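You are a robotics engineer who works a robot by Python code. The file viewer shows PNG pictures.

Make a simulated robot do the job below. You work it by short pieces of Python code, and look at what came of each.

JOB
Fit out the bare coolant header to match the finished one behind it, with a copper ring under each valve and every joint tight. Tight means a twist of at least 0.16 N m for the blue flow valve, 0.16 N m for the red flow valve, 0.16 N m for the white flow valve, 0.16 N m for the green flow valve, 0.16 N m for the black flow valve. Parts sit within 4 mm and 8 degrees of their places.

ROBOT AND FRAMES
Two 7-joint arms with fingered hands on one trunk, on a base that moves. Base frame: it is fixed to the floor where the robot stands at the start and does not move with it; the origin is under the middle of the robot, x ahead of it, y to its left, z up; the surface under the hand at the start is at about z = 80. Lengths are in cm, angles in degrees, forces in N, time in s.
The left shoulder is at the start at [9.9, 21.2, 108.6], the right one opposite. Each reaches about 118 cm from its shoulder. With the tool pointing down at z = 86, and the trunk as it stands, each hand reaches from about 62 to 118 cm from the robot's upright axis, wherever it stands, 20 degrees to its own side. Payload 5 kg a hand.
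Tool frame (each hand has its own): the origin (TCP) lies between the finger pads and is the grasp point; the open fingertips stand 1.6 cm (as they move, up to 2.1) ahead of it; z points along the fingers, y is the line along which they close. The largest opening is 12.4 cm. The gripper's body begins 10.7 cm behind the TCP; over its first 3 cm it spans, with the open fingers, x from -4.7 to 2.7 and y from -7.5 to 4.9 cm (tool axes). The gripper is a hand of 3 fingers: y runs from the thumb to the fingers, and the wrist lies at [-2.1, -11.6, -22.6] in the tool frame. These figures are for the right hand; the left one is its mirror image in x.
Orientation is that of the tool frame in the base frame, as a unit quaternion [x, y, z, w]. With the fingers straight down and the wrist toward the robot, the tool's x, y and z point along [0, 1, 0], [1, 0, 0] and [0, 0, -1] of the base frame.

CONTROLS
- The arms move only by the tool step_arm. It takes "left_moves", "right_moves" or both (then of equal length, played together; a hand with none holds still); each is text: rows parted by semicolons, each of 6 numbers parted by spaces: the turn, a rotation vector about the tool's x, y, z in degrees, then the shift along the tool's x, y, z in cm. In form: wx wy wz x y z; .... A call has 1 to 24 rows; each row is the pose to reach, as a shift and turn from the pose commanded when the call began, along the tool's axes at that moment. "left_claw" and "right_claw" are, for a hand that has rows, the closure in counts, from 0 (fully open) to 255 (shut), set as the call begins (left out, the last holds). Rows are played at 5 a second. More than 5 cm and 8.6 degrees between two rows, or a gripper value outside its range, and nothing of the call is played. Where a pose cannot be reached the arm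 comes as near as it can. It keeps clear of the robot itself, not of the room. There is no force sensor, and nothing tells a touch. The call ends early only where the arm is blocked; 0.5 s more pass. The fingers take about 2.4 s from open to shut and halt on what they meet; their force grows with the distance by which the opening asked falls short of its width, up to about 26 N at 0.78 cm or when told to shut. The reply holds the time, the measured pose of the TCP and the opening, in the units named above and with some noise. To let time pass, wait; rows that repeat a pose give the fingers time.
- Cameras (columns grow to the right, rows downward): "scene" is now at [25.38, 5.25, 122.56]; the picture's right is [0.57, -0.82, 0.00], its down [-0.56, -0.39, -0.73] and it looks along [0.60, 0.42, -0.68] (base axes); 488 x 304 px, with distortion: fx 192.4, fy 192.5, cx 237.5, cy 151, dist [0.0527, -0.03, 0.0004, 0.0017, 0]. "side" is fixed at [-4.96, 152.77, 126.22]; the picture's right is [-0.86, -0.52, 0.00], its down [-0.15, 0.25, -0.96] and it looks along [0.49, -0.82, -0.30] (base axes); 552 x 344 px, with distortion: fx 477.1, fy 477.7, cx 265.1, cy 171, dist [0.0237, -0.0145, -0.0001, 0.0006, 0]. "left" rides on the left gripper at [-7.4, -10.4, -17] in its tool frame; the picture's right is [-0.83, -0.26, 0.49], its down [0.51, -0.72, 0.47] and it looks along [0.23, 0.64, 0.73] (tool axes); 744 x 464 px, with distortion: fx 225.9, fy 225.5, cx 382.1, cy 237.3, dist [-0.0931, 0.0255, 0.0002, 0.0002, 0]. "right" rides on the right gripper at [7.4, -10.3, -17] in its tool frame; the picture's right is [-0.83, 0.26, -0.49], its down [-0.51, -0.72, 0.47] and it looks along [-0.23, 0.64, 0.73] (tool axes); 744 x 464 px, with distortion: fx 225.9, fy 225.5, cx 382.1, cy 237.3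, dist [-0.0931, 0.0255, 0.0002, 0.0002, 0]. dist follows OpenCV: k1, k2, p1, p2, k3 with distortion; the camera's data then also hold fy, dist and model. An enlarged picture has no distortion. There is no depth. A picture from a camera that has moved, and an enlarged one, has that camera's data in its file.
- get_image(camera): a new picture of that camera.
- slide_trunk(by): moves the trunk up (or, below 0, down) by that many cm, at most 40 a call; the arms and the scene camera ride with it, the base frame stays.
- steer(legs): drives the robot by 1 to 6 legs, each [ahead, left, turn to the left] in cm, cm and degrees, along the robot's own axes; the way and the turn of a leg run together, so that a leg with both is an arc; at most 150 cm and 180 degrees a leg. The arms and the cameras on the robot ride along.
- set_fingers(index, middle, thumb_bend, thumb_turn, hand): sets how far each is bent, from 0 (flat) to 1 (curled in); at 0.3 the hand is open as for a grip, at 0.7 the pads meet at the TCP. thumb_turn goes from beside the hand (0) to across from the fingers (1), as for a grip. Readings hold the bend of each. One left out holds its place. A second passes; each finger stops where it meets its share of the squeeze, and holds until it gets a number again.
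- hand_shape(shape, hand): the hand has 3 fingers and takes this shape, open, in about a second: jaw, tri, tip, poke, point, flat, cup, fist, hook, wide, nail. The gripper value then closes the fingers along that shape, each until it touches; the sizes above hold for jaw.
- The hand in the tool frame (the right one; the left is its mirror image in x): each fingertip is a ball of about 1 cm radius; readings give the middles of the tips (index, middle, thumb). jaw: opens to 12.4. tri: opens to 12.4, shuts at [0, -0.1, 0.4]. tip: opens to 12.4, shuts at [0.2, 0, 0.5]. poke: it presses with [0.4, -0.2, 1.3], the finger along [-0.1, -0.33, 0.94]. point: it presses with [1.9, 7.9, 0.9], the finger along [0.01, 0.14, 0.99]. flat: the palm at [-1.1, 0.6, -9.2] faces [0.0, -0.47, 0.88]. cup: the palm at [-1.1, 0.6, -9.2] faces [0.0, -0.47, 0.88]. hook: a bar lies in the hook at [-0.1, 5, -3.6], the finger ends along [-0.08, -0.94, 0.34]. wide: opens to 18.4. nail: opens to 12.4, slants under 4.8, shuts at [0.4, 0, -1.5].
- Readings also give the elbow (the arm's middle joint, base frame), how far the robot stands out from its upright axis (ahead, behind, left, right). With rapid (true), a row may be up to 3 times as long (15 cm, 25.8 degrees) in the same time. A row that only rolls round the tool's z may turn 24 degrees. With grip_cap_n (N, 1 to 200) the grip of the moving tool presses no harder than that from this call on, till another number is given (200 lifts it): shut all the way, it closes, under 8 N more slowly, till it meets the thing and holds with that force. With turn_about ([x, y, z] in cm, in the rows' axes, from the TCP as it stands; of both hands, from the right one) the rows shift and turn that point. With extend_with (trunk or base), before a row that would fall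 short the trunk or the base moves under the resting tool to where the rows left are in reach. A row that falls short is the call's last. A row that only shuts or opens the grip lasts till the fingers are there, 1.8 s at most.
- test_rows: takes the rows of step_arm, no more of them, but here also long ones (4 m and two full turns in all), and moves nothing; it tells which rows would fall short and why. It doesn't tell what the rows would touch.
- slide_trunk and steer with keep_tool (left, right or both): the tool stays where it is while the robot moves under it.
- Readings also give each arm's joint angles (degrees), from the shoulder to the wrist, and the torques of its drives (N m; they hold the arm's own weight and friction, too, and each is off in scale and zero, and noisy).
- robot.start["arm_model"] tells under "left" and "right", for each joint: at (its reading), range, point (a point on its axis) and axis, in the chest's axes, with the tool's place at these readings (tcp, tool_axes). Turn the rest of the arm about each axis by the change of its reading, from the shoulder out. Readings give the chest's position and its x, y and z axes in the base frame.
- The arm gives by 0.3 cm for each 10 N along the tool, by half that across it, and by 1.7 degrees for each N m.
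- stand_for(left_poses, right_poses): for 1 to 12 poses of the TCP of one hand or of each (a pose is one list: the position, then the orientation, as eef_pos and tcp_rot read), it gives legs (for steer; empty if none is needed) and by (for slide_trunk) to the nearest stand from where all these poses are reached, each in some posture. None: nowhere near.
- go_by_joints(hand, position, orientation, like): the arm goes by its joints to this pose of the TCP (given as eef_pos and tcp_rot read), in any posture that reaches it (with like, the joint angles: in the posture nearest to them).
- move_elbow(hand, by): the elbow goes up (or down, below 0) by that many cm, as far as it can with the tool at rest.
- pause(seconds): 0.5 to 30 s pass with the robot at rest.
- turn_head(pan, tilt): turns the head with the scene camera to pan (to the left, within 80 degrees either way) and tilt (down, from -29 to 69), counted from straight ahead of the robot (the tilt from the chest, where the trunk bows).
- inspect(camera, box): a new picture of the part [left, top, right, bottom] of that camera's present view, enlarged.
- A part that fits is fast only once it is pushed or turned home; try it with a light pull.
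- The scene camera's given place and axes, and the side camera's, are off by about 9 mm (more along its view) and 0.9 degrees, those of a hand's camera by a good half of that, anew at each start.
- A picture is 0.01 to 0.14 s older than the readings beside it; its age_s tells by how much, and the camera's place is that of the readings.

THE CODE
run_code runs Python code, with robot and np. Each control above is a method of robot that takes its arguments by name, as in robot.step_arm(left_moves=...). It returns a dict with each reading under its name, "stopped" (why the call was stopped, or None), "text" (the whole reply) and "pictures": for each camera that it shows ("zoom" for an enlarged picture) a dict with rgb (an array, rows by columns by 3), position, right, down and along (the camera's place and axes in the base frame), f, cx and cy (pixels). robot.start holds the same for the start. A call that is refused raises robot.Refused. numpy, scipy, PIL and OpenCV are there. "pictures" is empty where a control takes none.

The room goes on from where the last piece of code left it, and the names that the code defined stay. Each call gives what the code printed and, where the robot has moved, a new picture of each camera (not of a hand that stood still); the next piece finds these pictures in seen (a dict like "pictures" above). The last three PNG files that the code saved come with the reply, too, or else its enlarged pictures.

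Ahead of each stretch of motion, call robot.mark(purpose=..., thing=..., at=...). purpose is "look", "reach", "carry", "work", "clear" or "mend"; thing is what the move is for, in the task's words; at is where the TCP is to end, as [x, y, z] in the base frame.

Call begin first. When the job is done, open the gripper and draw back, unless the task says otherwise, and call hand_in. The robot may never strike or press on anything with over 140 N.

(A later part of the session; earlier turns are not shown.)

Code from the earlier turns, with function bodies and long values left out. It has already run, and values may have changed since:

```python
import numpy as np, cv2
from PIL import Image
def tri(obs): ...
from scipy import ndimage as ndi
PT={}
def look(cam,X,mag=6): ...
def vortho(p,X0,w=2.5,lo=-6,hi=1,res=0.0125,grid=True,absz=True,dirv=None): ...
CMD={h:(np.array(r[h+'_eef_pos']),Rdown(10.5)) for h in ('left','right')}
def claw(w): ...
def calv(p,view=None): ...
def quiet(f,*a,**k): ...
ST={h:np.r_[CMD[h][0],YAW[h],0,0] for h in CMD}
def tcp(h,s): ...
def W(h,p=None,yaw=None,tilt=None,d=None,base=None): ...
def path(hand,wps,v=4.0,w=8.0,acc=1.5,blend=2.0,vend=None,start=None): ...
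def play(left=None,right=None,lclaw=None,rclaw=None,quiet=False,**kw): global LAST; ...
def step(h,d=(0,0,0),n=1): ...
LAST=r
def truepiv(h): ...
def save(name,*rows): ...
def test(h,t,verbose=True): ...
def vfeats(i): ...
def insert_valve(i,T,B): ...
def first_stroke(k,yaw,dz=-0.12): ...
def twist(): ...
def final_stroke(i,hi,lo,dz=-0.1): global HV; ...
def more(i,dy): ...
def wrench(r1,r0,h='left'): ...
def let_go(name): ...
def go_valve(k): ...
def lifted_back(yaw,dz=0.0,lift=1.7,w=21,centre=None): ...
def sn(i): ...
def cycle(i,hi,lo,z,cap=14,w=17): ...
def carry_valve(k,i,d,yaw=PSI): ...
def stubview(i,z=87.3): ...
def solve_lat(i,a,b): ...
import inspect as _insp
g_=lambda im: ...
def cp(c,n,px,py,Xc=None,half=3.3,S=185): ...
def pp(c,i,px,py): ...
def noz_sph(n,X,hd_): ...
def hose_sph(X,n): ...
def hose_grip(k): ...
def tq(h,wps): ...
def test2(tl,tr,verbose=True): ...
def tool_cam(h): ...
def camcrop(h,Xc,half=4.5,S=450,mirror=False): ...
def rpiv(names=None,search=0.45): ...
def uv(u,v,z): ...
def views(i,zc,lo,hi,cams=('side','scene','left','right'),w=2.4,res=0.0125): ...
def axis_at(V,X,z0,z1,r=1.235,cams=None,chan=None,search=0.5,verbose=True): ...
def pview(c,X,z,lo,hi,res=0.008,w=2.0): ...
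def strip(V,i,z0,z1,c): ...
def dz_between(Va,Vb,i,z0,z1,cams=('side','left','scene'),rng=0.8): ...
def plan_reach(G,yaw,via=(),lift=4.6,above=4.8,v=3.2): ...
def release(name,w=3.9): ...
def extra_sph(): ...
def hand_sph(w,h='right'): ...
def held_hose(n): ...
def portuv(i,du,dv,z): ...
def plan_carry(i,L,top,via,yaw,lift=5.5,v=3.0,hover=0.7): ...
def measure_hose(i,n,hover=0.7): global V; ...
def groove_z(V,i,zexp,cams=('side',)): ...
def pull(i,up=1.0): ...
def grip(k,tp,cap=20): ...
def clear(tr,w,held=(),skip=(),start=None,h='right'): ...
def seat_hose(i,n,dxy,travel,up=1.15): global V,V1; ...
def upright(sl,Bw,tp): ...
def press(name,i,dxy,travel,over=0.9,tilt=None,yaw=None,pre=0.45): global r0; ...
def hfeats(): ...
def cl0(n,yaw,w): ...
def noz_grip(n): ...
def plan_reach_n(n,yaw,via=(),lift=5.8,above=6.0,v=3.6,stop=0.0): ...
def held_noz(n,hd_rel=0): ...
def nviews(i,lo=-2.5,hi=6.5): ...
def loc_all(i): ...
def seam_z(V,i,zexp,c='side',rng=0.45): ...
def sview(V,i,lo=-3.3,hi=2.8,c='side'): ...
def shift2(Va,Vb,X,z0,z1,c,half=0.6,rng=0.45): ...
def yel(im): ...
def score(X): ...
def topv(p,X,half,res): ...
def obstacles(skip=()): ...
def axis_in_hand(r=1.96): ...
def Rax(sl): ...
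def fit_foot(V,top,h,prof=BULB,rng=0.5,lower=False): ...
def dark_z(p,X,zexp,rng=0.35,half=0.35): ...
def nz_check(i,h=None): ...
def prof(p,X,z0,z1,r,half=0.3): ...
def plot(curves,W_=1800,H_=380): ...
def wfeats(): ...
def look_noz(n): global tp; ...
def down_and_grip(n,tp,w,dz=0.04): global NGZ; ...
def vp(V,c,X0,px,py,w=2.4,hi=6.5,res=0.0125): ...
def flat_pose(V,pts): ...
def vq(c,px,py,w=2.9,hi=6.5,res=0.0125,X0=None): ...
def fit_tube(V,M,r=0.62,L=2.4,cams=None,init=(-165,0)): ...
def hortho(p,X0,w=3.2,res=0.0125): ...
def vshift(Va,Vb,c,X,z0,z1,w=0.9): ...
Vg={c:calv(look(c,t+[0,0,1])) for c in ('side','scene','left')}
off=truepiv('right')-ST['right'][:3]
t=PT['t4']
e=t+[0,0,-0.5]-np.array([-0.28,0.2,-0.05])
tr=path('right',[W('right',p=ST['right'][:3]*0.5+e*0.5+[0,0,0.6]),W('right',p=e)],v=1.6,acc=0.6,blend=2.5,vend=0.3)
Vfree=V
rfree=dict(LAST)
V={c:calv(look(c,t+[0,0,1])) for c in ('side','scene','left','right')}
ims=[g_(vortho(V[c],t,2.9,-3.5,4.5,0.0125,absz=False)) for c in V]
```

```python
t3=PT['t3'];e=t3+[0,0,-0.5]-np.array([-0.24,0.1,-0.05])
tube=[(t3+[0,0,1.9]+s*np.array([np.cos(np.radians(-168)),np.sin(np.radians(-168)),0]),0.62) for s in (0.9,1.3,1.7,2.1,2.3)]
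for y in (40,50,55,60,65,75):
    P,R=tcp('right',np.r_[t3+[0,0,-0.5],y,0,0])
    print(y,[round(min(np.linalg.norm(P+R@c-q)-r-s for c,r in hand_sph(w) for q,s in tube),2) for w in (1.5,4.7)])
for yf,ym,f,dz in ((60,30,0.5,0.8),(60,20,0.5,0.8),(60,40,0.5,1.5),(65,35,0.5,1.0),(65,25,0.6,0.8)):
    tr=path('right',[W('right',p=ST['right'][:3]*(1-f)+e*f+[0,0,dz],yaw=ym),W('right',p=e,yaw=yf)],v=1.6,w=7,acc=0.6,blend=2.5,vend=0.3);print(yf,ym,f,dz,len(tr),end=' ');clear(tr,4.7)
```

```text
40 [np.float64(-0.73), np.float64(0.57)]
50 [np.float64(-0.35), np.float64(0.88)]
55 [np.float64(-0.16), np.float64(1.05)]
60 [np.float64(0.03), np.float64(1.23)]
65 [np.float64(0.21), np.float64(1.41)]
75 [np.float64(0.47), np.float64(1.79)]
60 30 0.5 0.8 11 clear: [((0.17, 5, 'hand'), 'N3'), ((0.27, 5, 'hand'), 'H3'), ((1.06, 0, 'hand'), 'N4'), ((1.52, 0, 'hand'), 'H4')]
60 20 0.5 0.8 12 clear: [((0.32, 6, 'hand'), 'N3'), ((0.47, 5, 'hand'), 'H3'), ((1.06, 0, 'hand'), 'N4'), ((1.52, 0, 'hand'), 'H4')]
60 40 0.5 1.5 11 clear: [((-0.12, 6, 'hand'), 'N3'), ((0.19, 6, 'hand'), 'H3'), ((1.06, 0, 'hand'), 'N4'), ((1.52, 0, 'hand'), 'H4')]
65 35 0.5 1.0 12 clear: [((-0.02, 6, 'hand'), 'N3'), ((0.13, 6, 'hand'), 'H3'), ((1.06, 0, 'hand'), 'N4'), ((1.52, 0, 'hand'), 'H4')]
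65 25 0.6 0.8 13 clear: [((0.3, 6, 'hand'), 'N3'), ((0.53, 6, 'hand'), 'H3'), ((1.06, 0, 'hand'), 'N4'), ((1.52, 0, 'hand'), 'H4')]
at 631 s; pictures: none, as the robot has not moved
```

```python
for w in (5.5,6.5):
  for yf,ym,f,dz in ((76,20,0.7,0.4),(76,25,0.8,0.3),(76,15,0.6,0.5),(76,30,0.85,0.2)):
    tr=path('right',[W('right',p=ST['right'][:3]*(1-f)+e*f+[0,0,dz],yaw=ym),W('right',p=e,yaw=yf)],v=1.8,w=8,acc=0.6,blend=1.5,vend=0.3);print(w,yf,ym,f,dz,len(tr),end=' ');clear(tr,w)
print(test('right',tr))
```

```text
5.5 76 20 0.7 0.4 14 clear: [((0.87, 6, 'hand'), 'N3'), ((1.06, 6, 'hand'), 'H3'), ((1.45, 0, 'hand'), 'N4'), ((1.91, 0, 'hand'), 'H4')]
5.5 76 25 0.8 0.3 14 clear: [((1.04, 6, 'hand'), 'N3'), ((1.17, 4, 'hand'), 'H3'), ((1.45, 0, 'hand'), 'N4'), ((1.91, 0, 'hand'), 'H4')]
5.5 76 15 0.6 0.5 15 clear: [((0.74, 7, 'hand'), 'N3'), ((0.89, 7, 'hand'), 'H3'), ((1.45, 0, 'hand'), 'N4'), ((1.91, 0, 'hand'), 'H4')]
5.5 76 30 0.85 0.2 14 clear: [((1.06, 5, 'hand'), 'N3'), ((1.07, 4, 'hand'), 'H3'), ((1.45, 0, 'hand'), 'N4'), ((1.91, 0, 'hand'), 'H4')]
6.5 76 20 0.7 0.4 14 clear: [((1.36, 6, 'hand'), 'N3'), ((1.53, 6, 'hand'), 'H3'), ((1.55, 13, 'hand'), 'N4'), ((1.86, 13, 'hand'), 'N2')]
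6.5 76 25 0.8 0.3 14 clear: [((1.54, 6, 'hand'), 'N3'), ((1.55, 13, 'hand'), 'N4'), ((1.65, 4, 'hand'), 'H3'), ((1.86, 13, 'hand'), 'N2')]
6.5 76 15 0.6 0.5 15 clear: [((1.24, 7, 'hand'), 'N3'), ((1.37, 7, 'hand'), 'H3'), ((1.55, 14, 'hand'), 'N4'), ((1.86, 14, 'hand'), 'N2')]
6.5 76 30 0.85 0.2 14 clear: [((1.55, 4, 'hand'), 'H3'), ((1.55, 13, 'hand'), 'N4'), ((1.56, 5, 'hand'), 'N3'), ((1.86, 13, 'hand'), 'N2')]
True
at 631 s; pictures: scene, side
```

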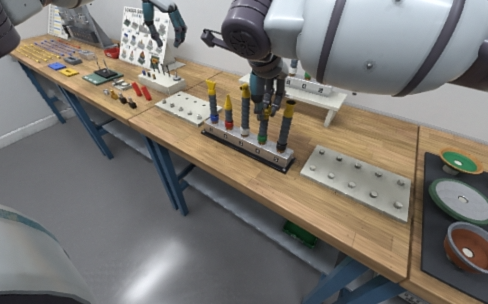

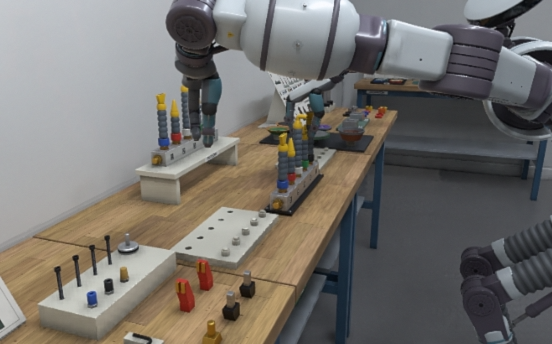

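```python
robot.mark(purpose='clear',thing='twin nozzle',at=list(CMD['right'][0]))
play(right=step('right'),rclaw=claw(6.3),quiet=True);print(LAST['right_grip_width']);assert LAST['right_grip_width']>5.7
t=PT['t3']
tr=path('right',[W('right',p=ST['right'][:3]*0.2+e*0.8+[0,0,0.3],yaw=25),W('right',p=e,yaw=76)],v=1.8,w=8,acc=0.6,blend=1.5,vend=0.3);assert clear(tr,6.2)>1.0
robot.mark(purpose='reach',thing='elbow nozzle',at=list(tcp('right',tr[-1])[0]))
play(right=tr)
loc_all(3)
V={c:calv(look(c,t+[0,0,1])) for c in ('side','scene','left','right')}
ims=[g_(vortho(V[c],t,2.9,-3.5,4.5,0.0125,absz=False)) for c in V]
save('a.png',ims[:2],ims[2:]);print(truepiv('right')-t,LAST['right_grip_width'])
```

```text
6.23
clear: [((1.39, 6, 'hand'), 'N3'), ((1.51, 4, 'hand'), 'H3'), ((1.58, 13, 'hand'), 'N4'), ((1.93, 13, 'hand'), 'N2')]
t 636.5 right cmd [ 52.26  40.22 100.02] yaw 76.0 err [ 0.05 -0.01 -0.18] [-0.13 -0.1  -0.14] w 6.19 [0.5, 0.5, 0.51, 1.0]
   tips [[0.92, 4.07, 0.51], [-1.62, 4.1, 0.49], [-0.04, -4.29, 0.39]] q [131.0, 6.5, -79.8, 92.7, 81.4, -66.3, 23.4] tau [45.46, -0.42, 18.96, -0.47, -0.18, 1.08, 0.14] elbow [53.69, -14.91, 114.11]
scene ['c4'] pnp scene [ 0.   -0.   -0.   -0.02 -0.02 -0.01] res mm [-0. -0.]
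left ['c4'] pnp left [ 0.    0.    0.    0.12 -0.   -0.06] res mm [ 0. -0.]
right ['c4'] pnp right [ 0.01 -0.    0.   -0.06 -0.31  0.  ] res mm [-0.   -0.01]
[ 0.04 -0.01 -0.36] 6.19
at 636 s; pictures: scene, right, side, a.png
```

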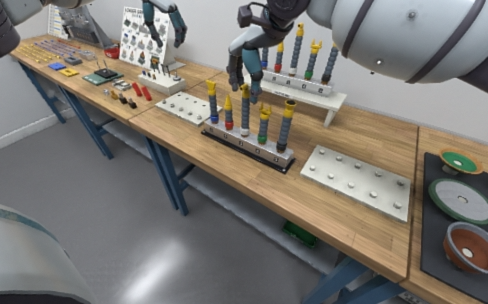

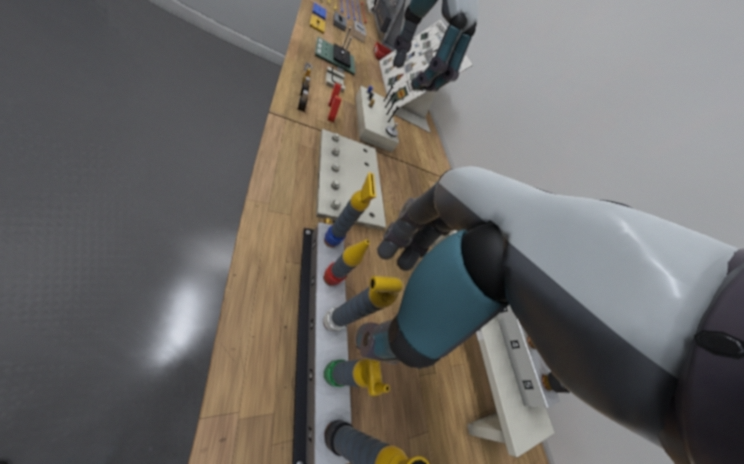

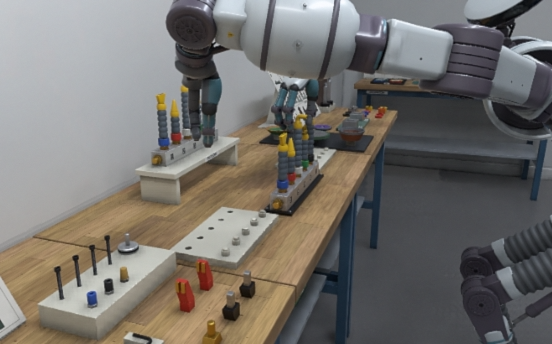

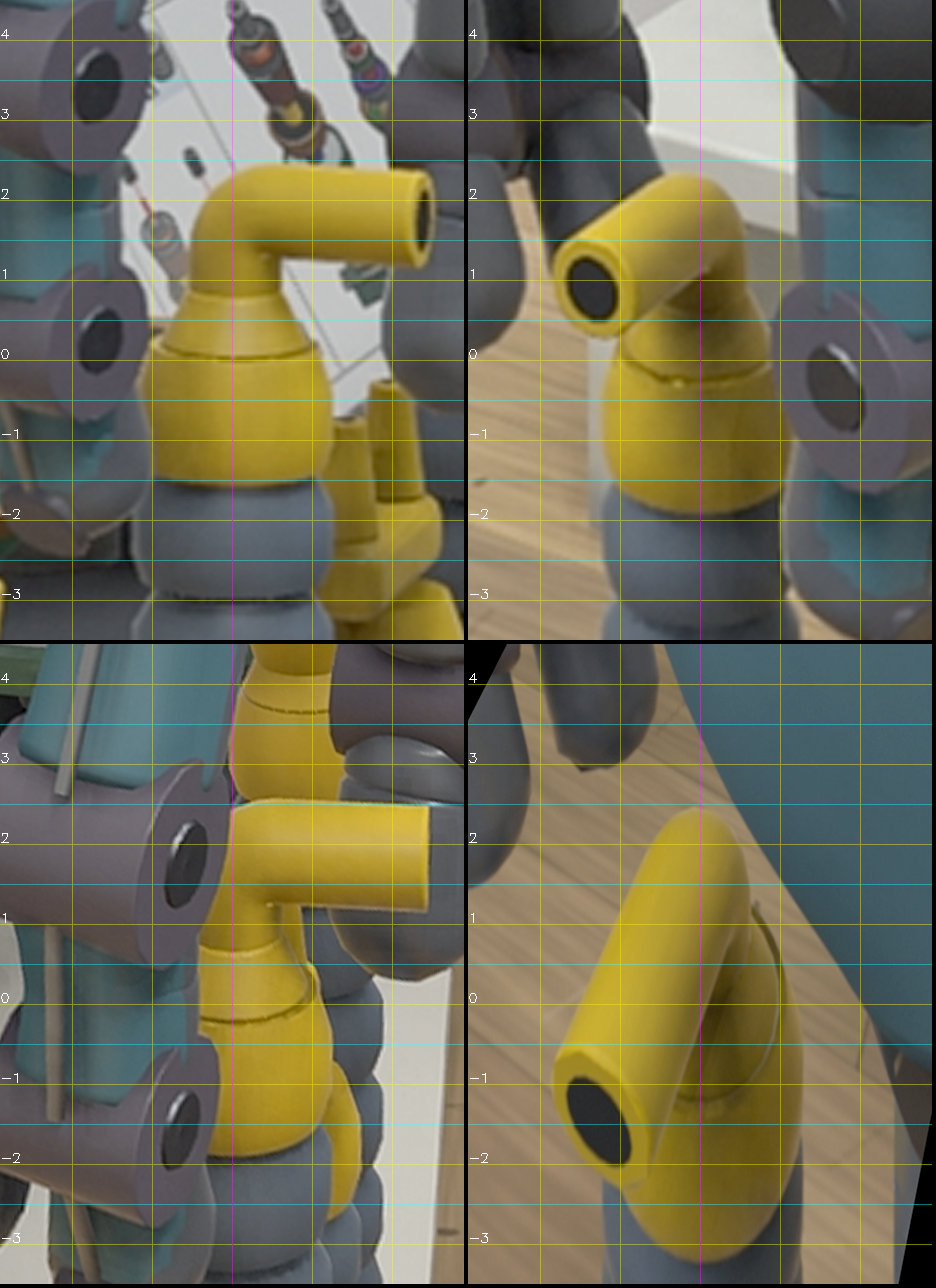

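```python
robot.mark(purpose='work',thing='elbow nozzle',at=list(CMD['right'][0]+[0,0,0.4]))
Vfree=V;rfree=dict(LAST)
play(right=step('right'),rclaw=255,grip_cap_n=8);wrench(LAST,rfree,'right')
if LAST['right_grip_width']>2.2:
    play(right=step('right'));wrench(LAST,rfree,'right')
r0=rfree;pull(3,0.38)
V={c:calv(look(c,t+[0,0,1])) for c in ('side','scene','left','right')}
Xm=t+1.4*np.array([np.cos(np.radians(-168)),np.sin(np.radians(-168)),0])
print('tube',vshift(Vfree,V,'side',Xm,0.6,3.2,0.4),vshift(Vfree,V,'left',Xm,0.6,3.2,0.4),'hose',vshift(Vfree,V,'side',t,-3.9,-2.1,0.5))
ims=[g_(vortho(V[c],t,2.9,-3.5,4.5,0.0125,absz=False)) for c in V]
save('a.png',ims[:2],ims[2:]);print(truepiv('right')-t,LAST['right_grip_width'])
```

```text
t 638.8 right cmd [ 52.26  40.22 100.02] yaw 76.0 err [ 0.04  0.01 -0.2 ] [-0.13 -0.1  -0.14] w 1.7 [0.65, 0.66, 0.63, 1.0]
   tips [[0.87, 1.68, 0.45], [-1.66, 1.47, 0.43], [-0.03, -2.16, 0.34]] q [131.0, 6.5, -79.8, 92.7, 81.4, -66.3, 23.5] tau [45.58, -0.18, 19.21, -0.45, -0.1, 0.9, 0.13] elbow [53.69, -14.91, 114.11]
by torques: F [-0.02 -0.61  0.55] M [-0.11  0.06  0.02] | spring-back [-0.01  0.02 -0.02] [0. 0. 0.]
t 639.7 right cmd [ 52.26  40.22 100.4 ] yaw 76.0 err [ 0.13 -0.14 -0.37] [-0.13 -0.1  -0.14] w 1.36 [0.66, 0.67, 0.65, 1.0]
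   tips [[0.89, 1.59, 0.54], [-1.66, 1.47, 0.43], [0.0, -1.99, 0.37]] q [131.0, 6.5, -79.7, 92.6, 81.6, -66.4, 23.3] tau [49.86, -0.23, 23.09, -2.04, -0.71, 1.81, 0.15] elbow [53.69, -14.91, 114.11]
by torques: F [2.48 3.41 7.99] M [-0.88  0.26  0.1 ] | spring-back [ 0.08 -0.13  0.19] [0. 0. 0.]
tube (0.01, np.float64(0.38)) (0.01, np.float64(0.9)) hose (-0.01, np.float64(0.98))
[ 0.03 -0.11 -0.23] 1.36
at 640 s; pictures: scene, right, side, a.png
```

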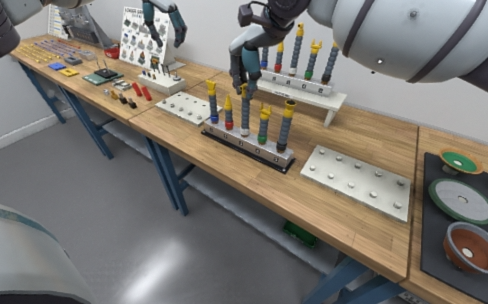

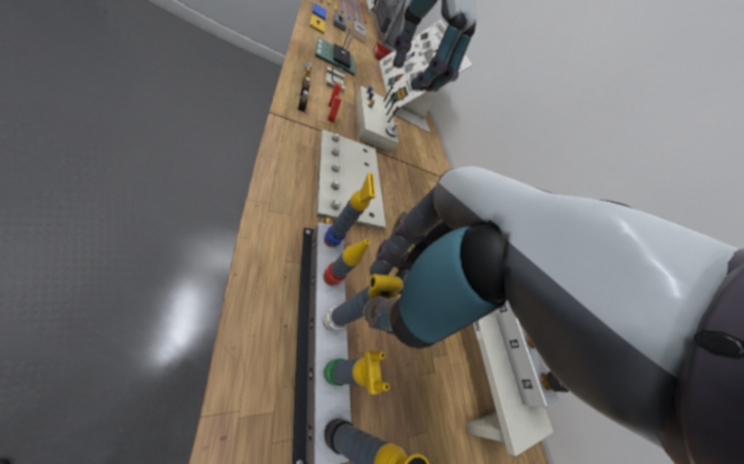

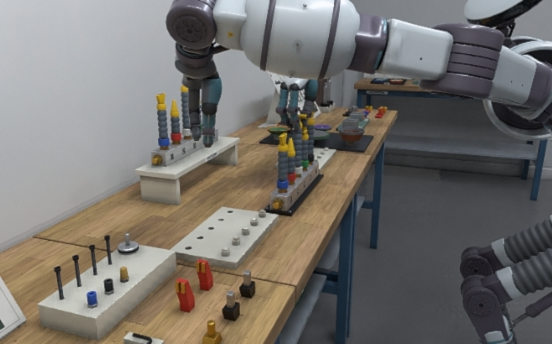

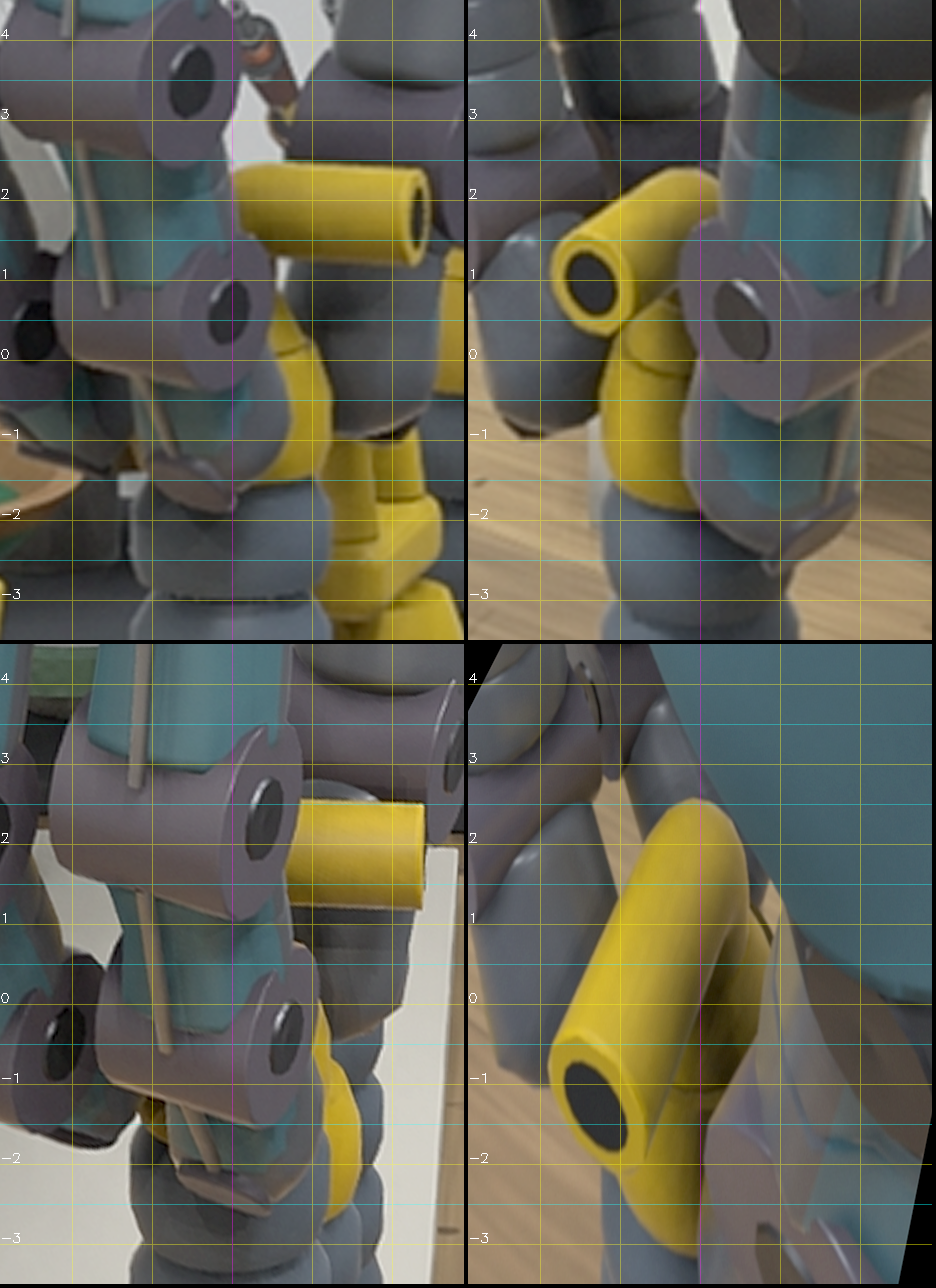

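```python
e=W('right',p=[50,14,110],yaw=60)
tr=path('right',[W('right',d=[0,0,7.5]),W('right',p=[51.5,33,110],yaw=72),e],v=3.6,acc=0.8,blend=2.5,vend=0.6);print(len(tr))
c=min(clear(tr,4.6),clear(tr[:3],7),clear(tr[3:],12.4,start=tr[2]));ok=test('right',tr)
if ok and c>0.7:
    robot.mark(purpose='clear',thing='elbow nozzle',at=list(tcp('right',e)[0]))
    play(right=step('right'),rclaw=claw(4.7),quiet=True);assert LAST['right_grip_width']>4.2
    play(right=tr,rclaw=0)
```

```text
15
clear: [((1.12, 0, 'hand'), 'N3'), ((1.58, 0, 'hand'), 'H3')]
clear: [((1.83, 0, 'hand'), 'N4')]
clear: []
t 644.8 right cmd [ 49.71  14.22 110.45] yaw 60.0 err [-0.02  0.01 -0.14] [0.06 0.22 0.2 ] w 11.86 [0.3, 0.3, 0.33, 0.97]
   tips [[0.82, 7.09, 0.37], [-1.52, 7.13, 0.49], [0.03, -7.29, 0.22]] q [138.9, 35.2, -71.9, 120.1, 89.4, -77.2, 39.6] tau [38.46, -3.19, 16.49, -5.01, -0.42, 0.75, 0.07] elbow [50.23, -38.68, 119.43]
at 645 s; pictures: scene, right, side
```

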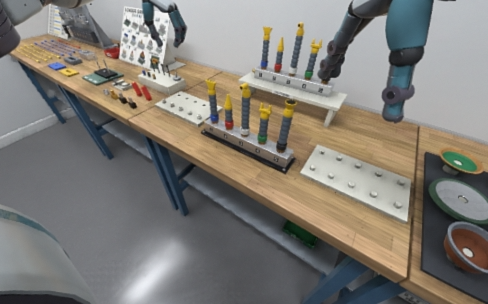

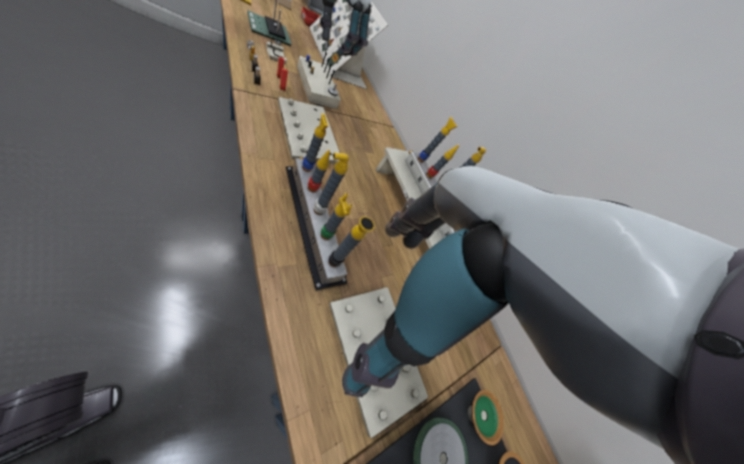

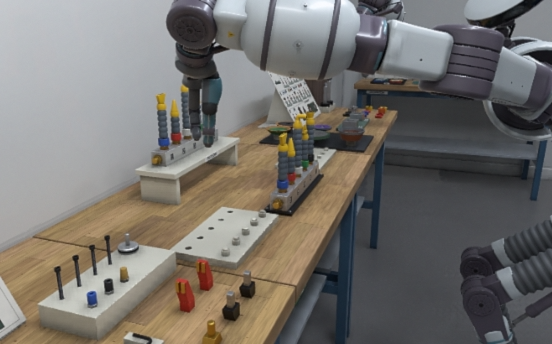

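```python
a=robot.inspect(camera='scene',box=[190,75,310,180])['pictures']['zoom']['rgb']
b=robot.inspect(camera='scene',box=[235,10,355,115])['pictures']['zoom']['rgb']
c=robot.inspect(camera='side',box=[130,80,350,225])['pictures']['zoom']['rgb']
d=robot.get_image(camera='left')['pictures']['left']['rgb']
f=lambda im,h=700:cv2.resize(im,None,fx=h/im.shape[0],fy=h/im.shape[0],interpolation=cv2.INTER_CUBIC)
save('a.png',[f(a),f(b)],[f(c,520),f(d,520)])
quiet(loc_all,3)
ims=[]
for i in range(1,6):
    ti=PT['t%d'%i];z=calv(look('scene',np.r_[ti[:2],94],9));ims.append(g_(vortho(z,np.r_[ti[:2],94],2.6,-11,9.5,0.018)))
save('b.png',ims)
ims=[]
for i in range(1,6):
    ti=PT['t%d'%i];X=np.r_[ti[:2],PT['r%d'%i][2]] if False else np.r_[ti[:2],86.5];z=calv(look('scene',X));ims.append(g_(vortho(z,X,2.2,-3.2,3.2,0.012,grid=False)))
save('c.png',ims)
```

```text
at 645 s; pictures: a.png, b.png, c.png
```

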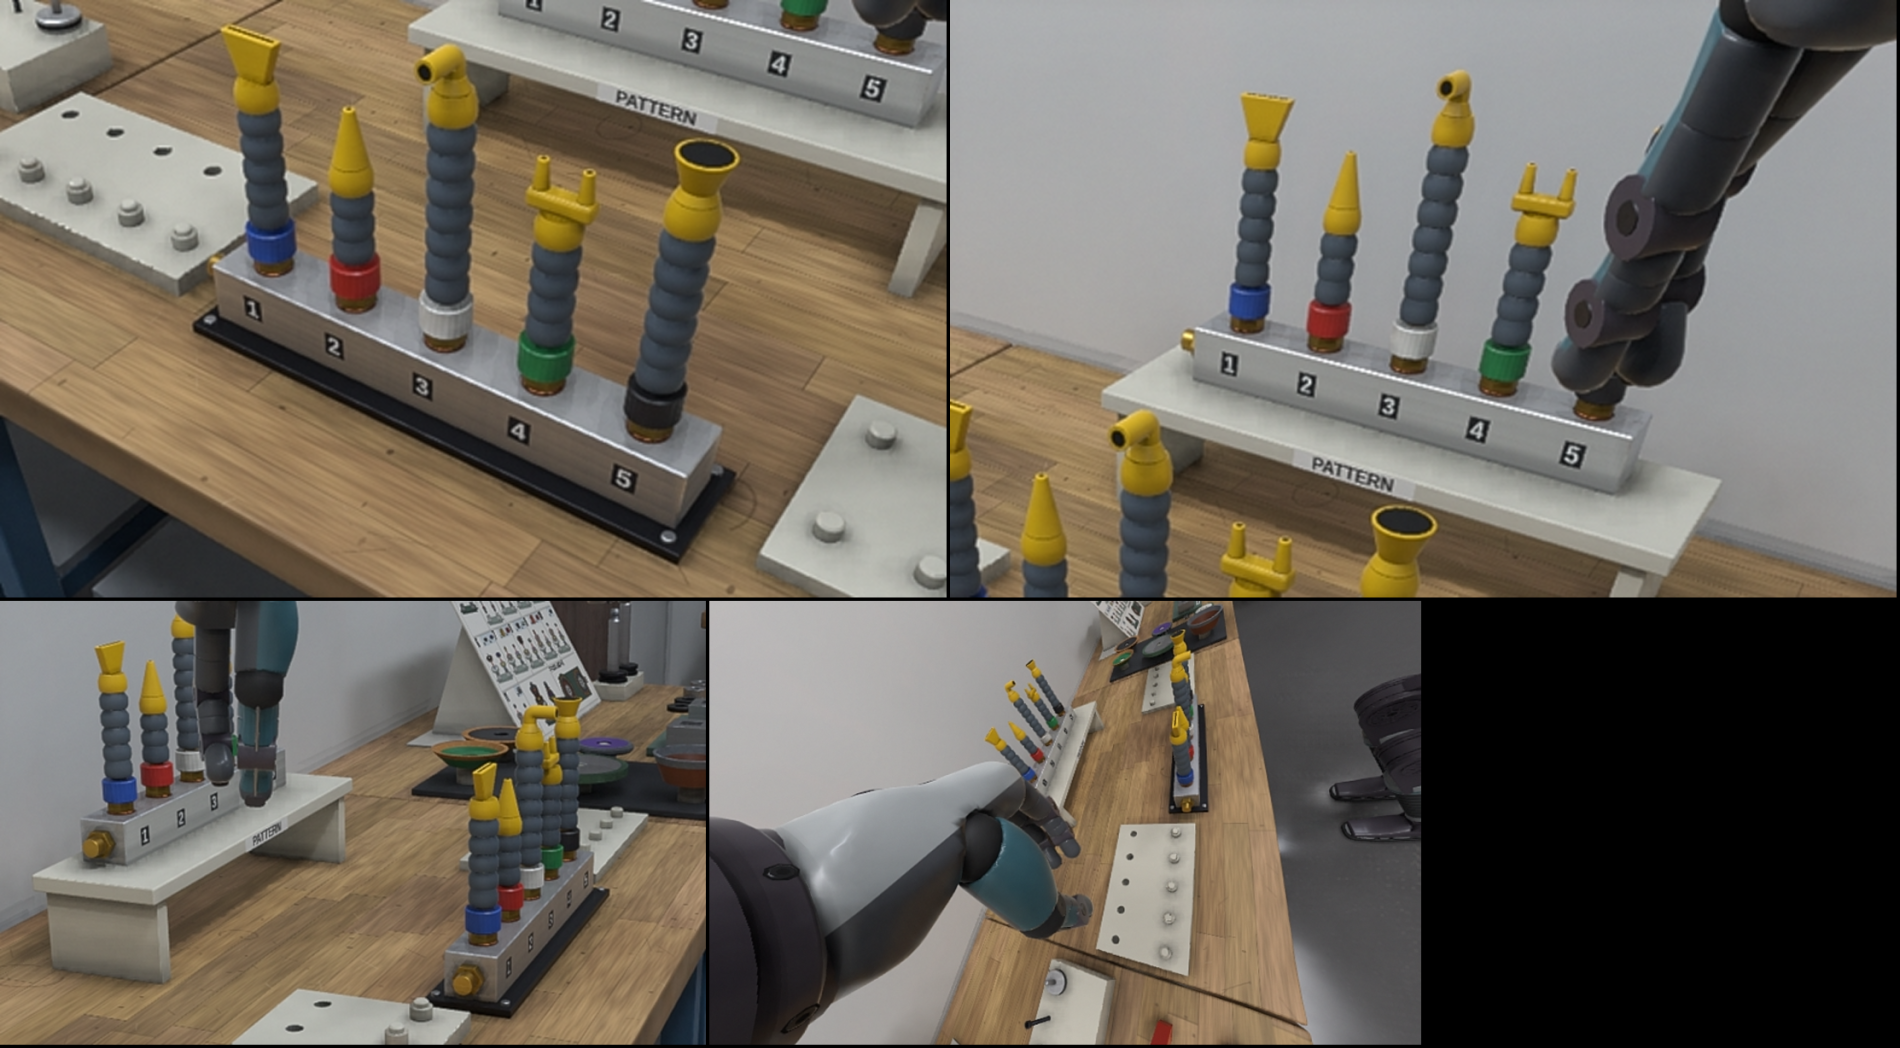

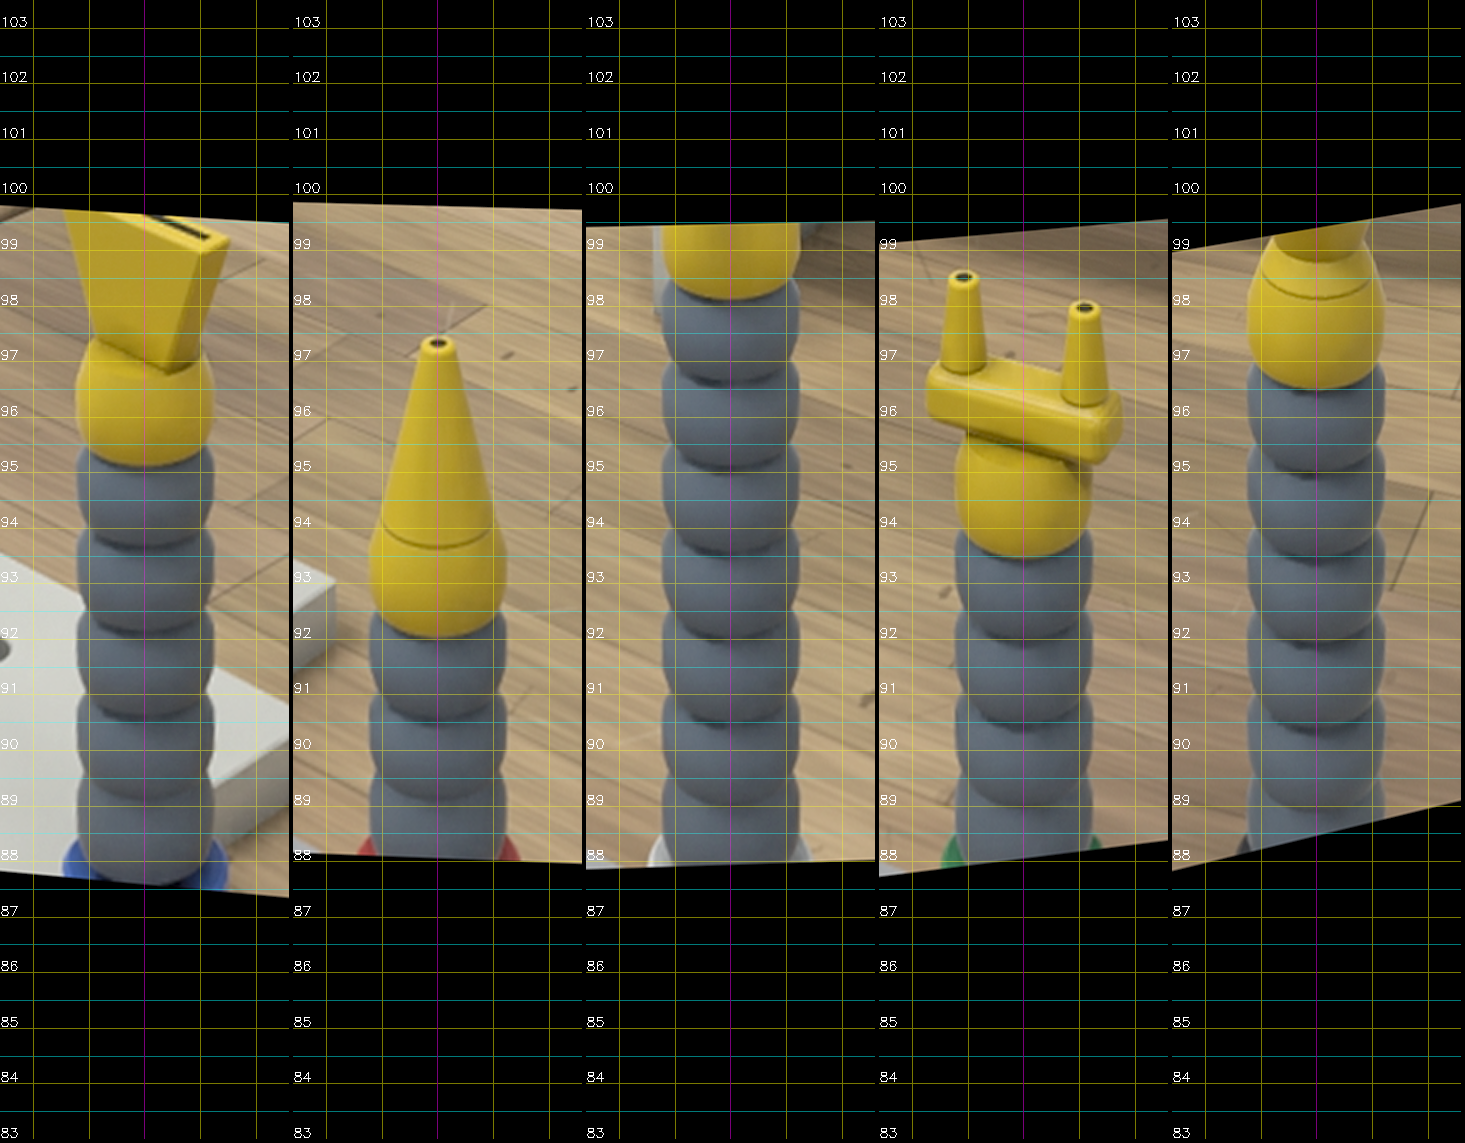

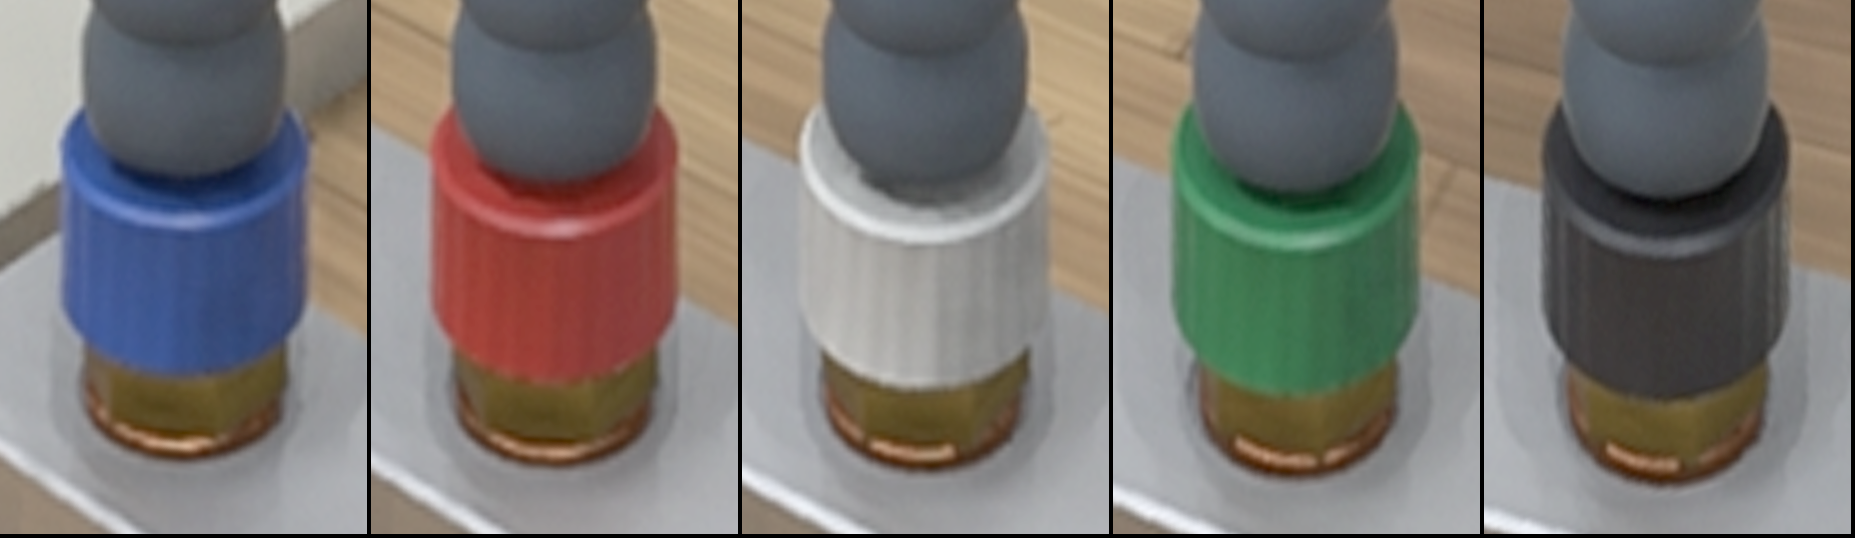

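```python
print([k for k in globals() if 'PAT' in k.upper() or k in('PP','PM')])
Z={}
Z['scene']=robot.inspect(camera='scene',box=[255,14,335,64])['pictures']['zoom']
Z['left']=robot.inspect(camera='left',box=[275,50,395,150])['pictures']['zoom']
Z['right']=robot.inspect(camera='right',box=[410,105,510,175])['pictures']['zoom']
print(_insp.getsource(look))
for c in Z: Image.fromarray(g_(Z[c]['rgb'])).save('p_%s.png'%c)
```

```text
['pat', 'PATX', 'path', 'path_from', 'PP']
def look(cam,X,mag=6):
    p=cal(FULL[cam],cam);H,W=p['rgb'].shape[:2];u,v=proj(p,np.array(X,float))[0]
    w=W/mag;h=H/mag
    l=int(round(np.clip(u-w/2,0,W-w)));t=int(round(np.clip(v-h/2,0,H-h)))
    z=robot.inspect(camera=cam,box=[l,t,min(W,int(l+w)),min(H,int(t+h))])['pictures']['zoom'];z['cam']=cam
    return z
at 645 s; pictures: p_scene.png, p_left.png, p_right.png
```

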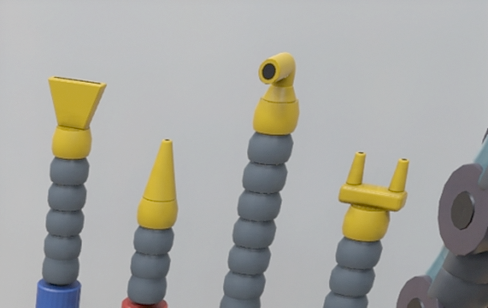

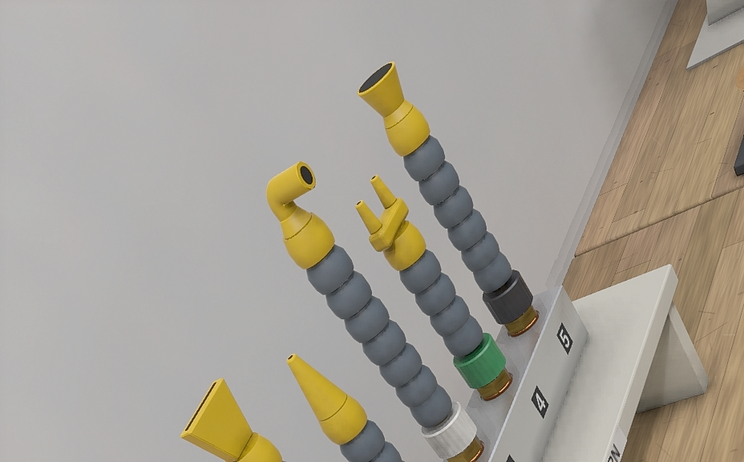

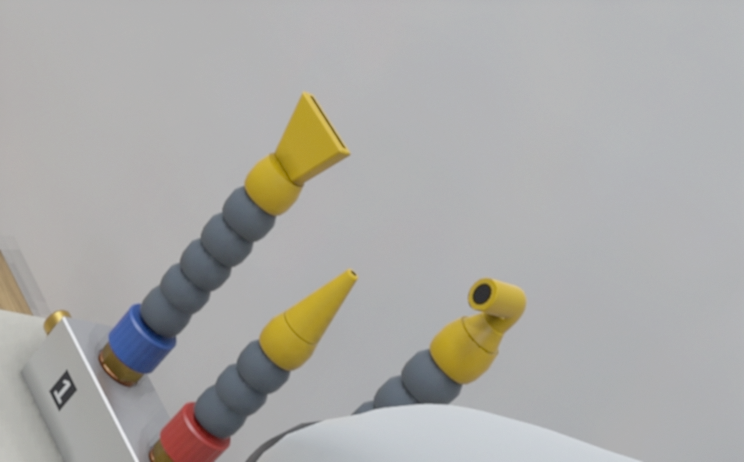

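```python
for c in Z: Z[c]['cam']=c
C={c:calv(Z[c]) for c in Z}
Mo,r1=tri([(C['scene'],268.5,71.5),(C['left'],306,175),(C['right'],482,293.5)])
Co,r2=tri([(C['scene'],166.5,140),(C['left'],291,357),(C['right'],353,273.5)])
Ta,r3=tri([(C['scene'],360.5,153),(C['left'],359.5,203.5)]);Tb,r4=tri([(C['scene'],404,159.5),(C['left'],374.5,178)])
Bu,r5=tri([(C['scene'],277,116),(C['left'],309,242),(C['right'],463,352)])
Tc=(Ta+Tb)/2;hd=lambda d:round(float(np.degrees(np.arctan2(d[1],d[0]))),1)
print(Mo,r1,Co,r2,Ta,Tb,r3,r4,Bu,r5)
ax=(Co+Tc)/2
print('pattern header',hd(Co-Tc),'spacing',np.linalg.norm((Co-Tc)[:2])/2,'elbow',hd(Mo-ax),hd(Mo-Bu),np.linalg.norm((Mo-ax)[:2]),'twin',hd(Ta-Tb))
# ours
t=PT['t3'];V={c:calv(look(c,t+[0,0,1])) for c in ('side','scene','left','right')}
ims=[g_(vortho(V[c],t,2.9,-3.5,4.5,0.0125,absz=False)) for c in V]
save('a.png',ims[:2],ims[2:])
```

```text
[ 83.14  46.34 110.24] [0.04, 0.08, 0.06] [ 84.3   53.09 105.64] [0.05, 0.06, 0.08] [ 86.43  41.69 106.56] [ 86.89  39.31 106.56] [0.02, 0.02] [0.01, 0.01] [ 85.57  46.76 107.67] [0.03, 0.07, 0.09]
pattern header 100.6 spacing 6.404461041043991 elbow -169.1 -170.2 2.3851169556614362 twin 100.8
at 645 s; pictures: a.png
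```

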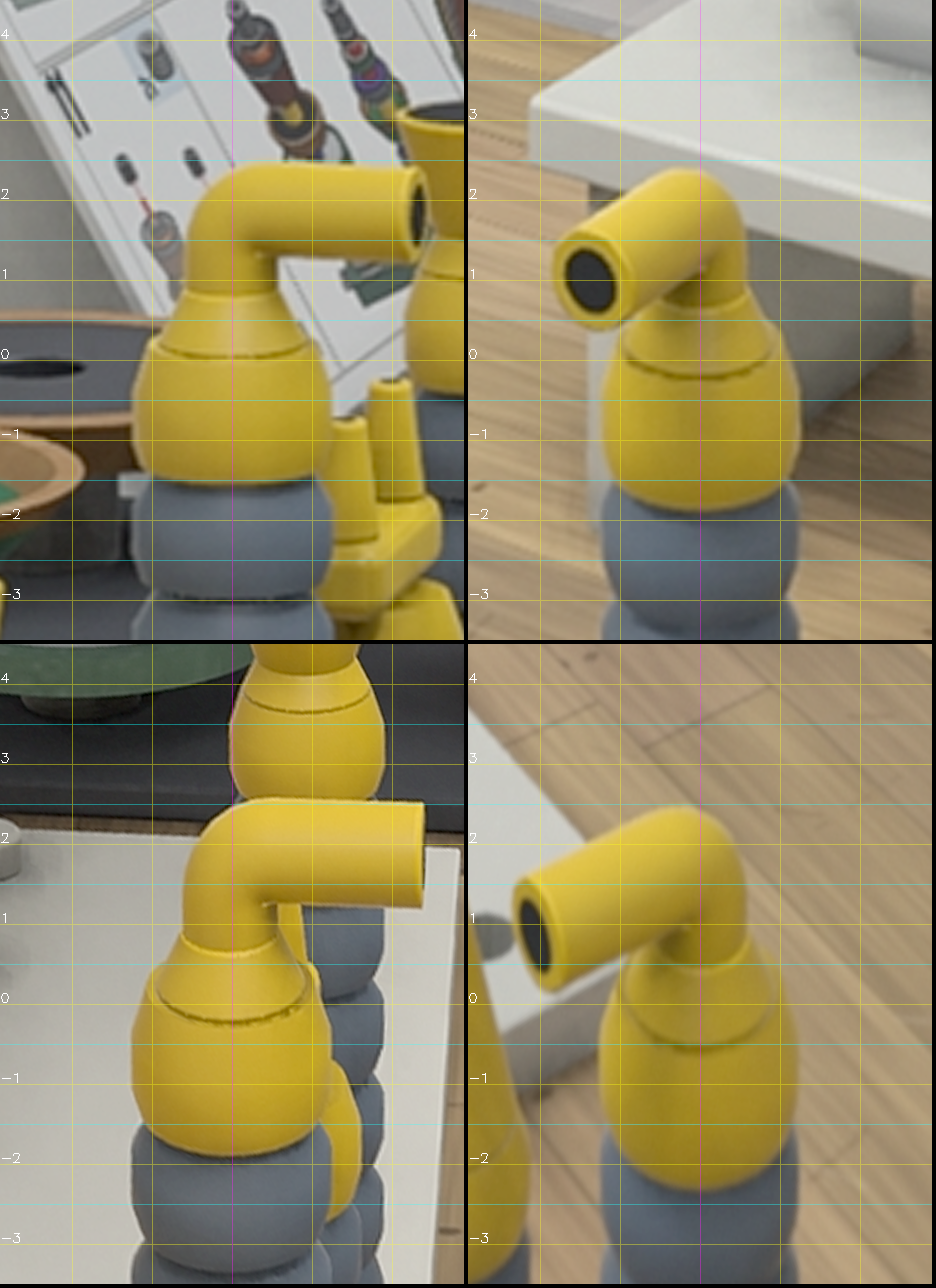

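```python
M2,rs=tri([vq('side',418,214,hi=4.5),vq('scene',590-468,281,hi=4.5),vq('left',423,854-644,hi=4.5),vq('right',535-468,936-644,hi=4.5)]);print(M2-t,rs,hd(M2-t))
S=robot.start['pictures']
n={c:robot.get_image(camera=c)['pictures'][c]['rgb'] for c in ('scene','side')}
f2=lambda im:cv2.resize(im,None,fx=1.7,fy=1.7,interpolation=cv2.INTER_CUBIC)
save('a.png',[f2(S['side']['rgb']),f2(n['side'])],[f2(S['scene']['rgb']),f2(n['scene'])])
```

```text
[-2.37 -0.45  1.95] [0.0, 0.02, 0.03, 0.02] -169.2
at 645 s; pictures: a.png
```

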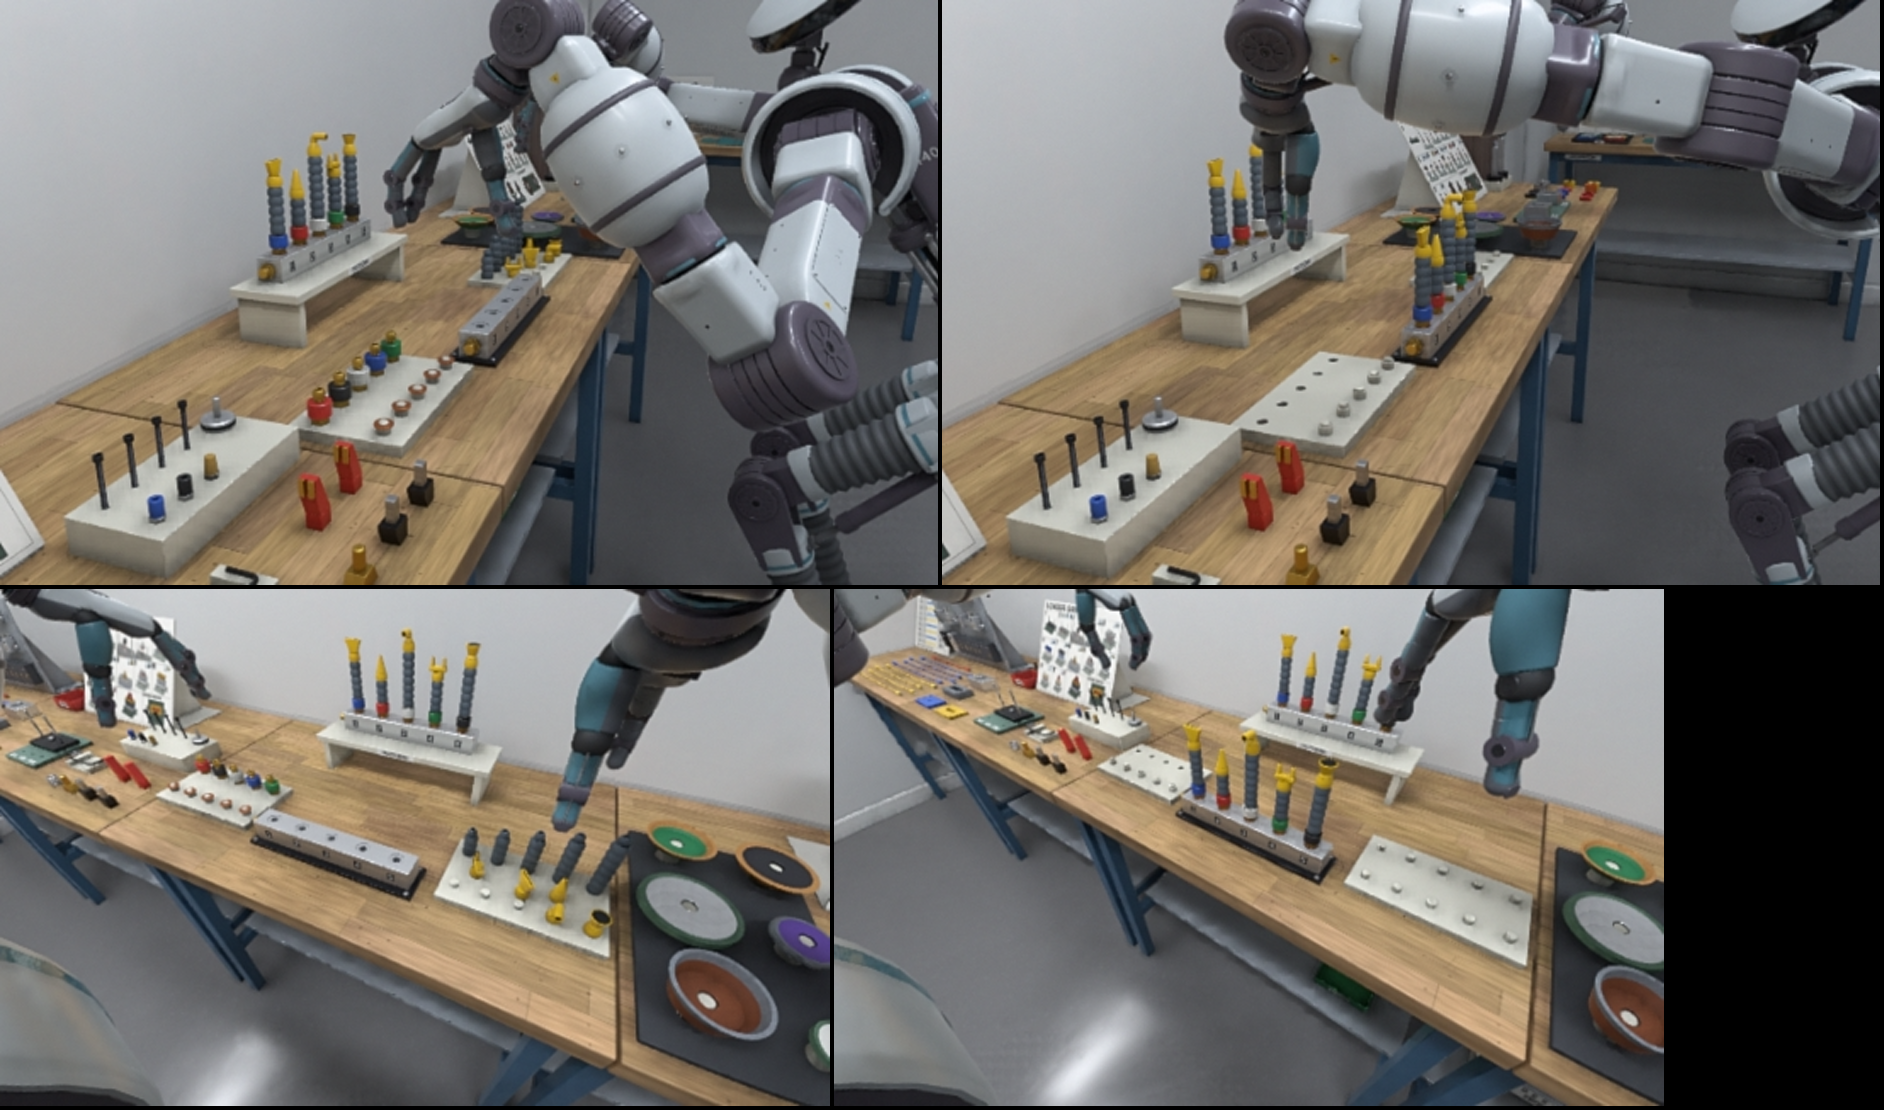

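Request:
hand_in()

```text
Handed in.
```

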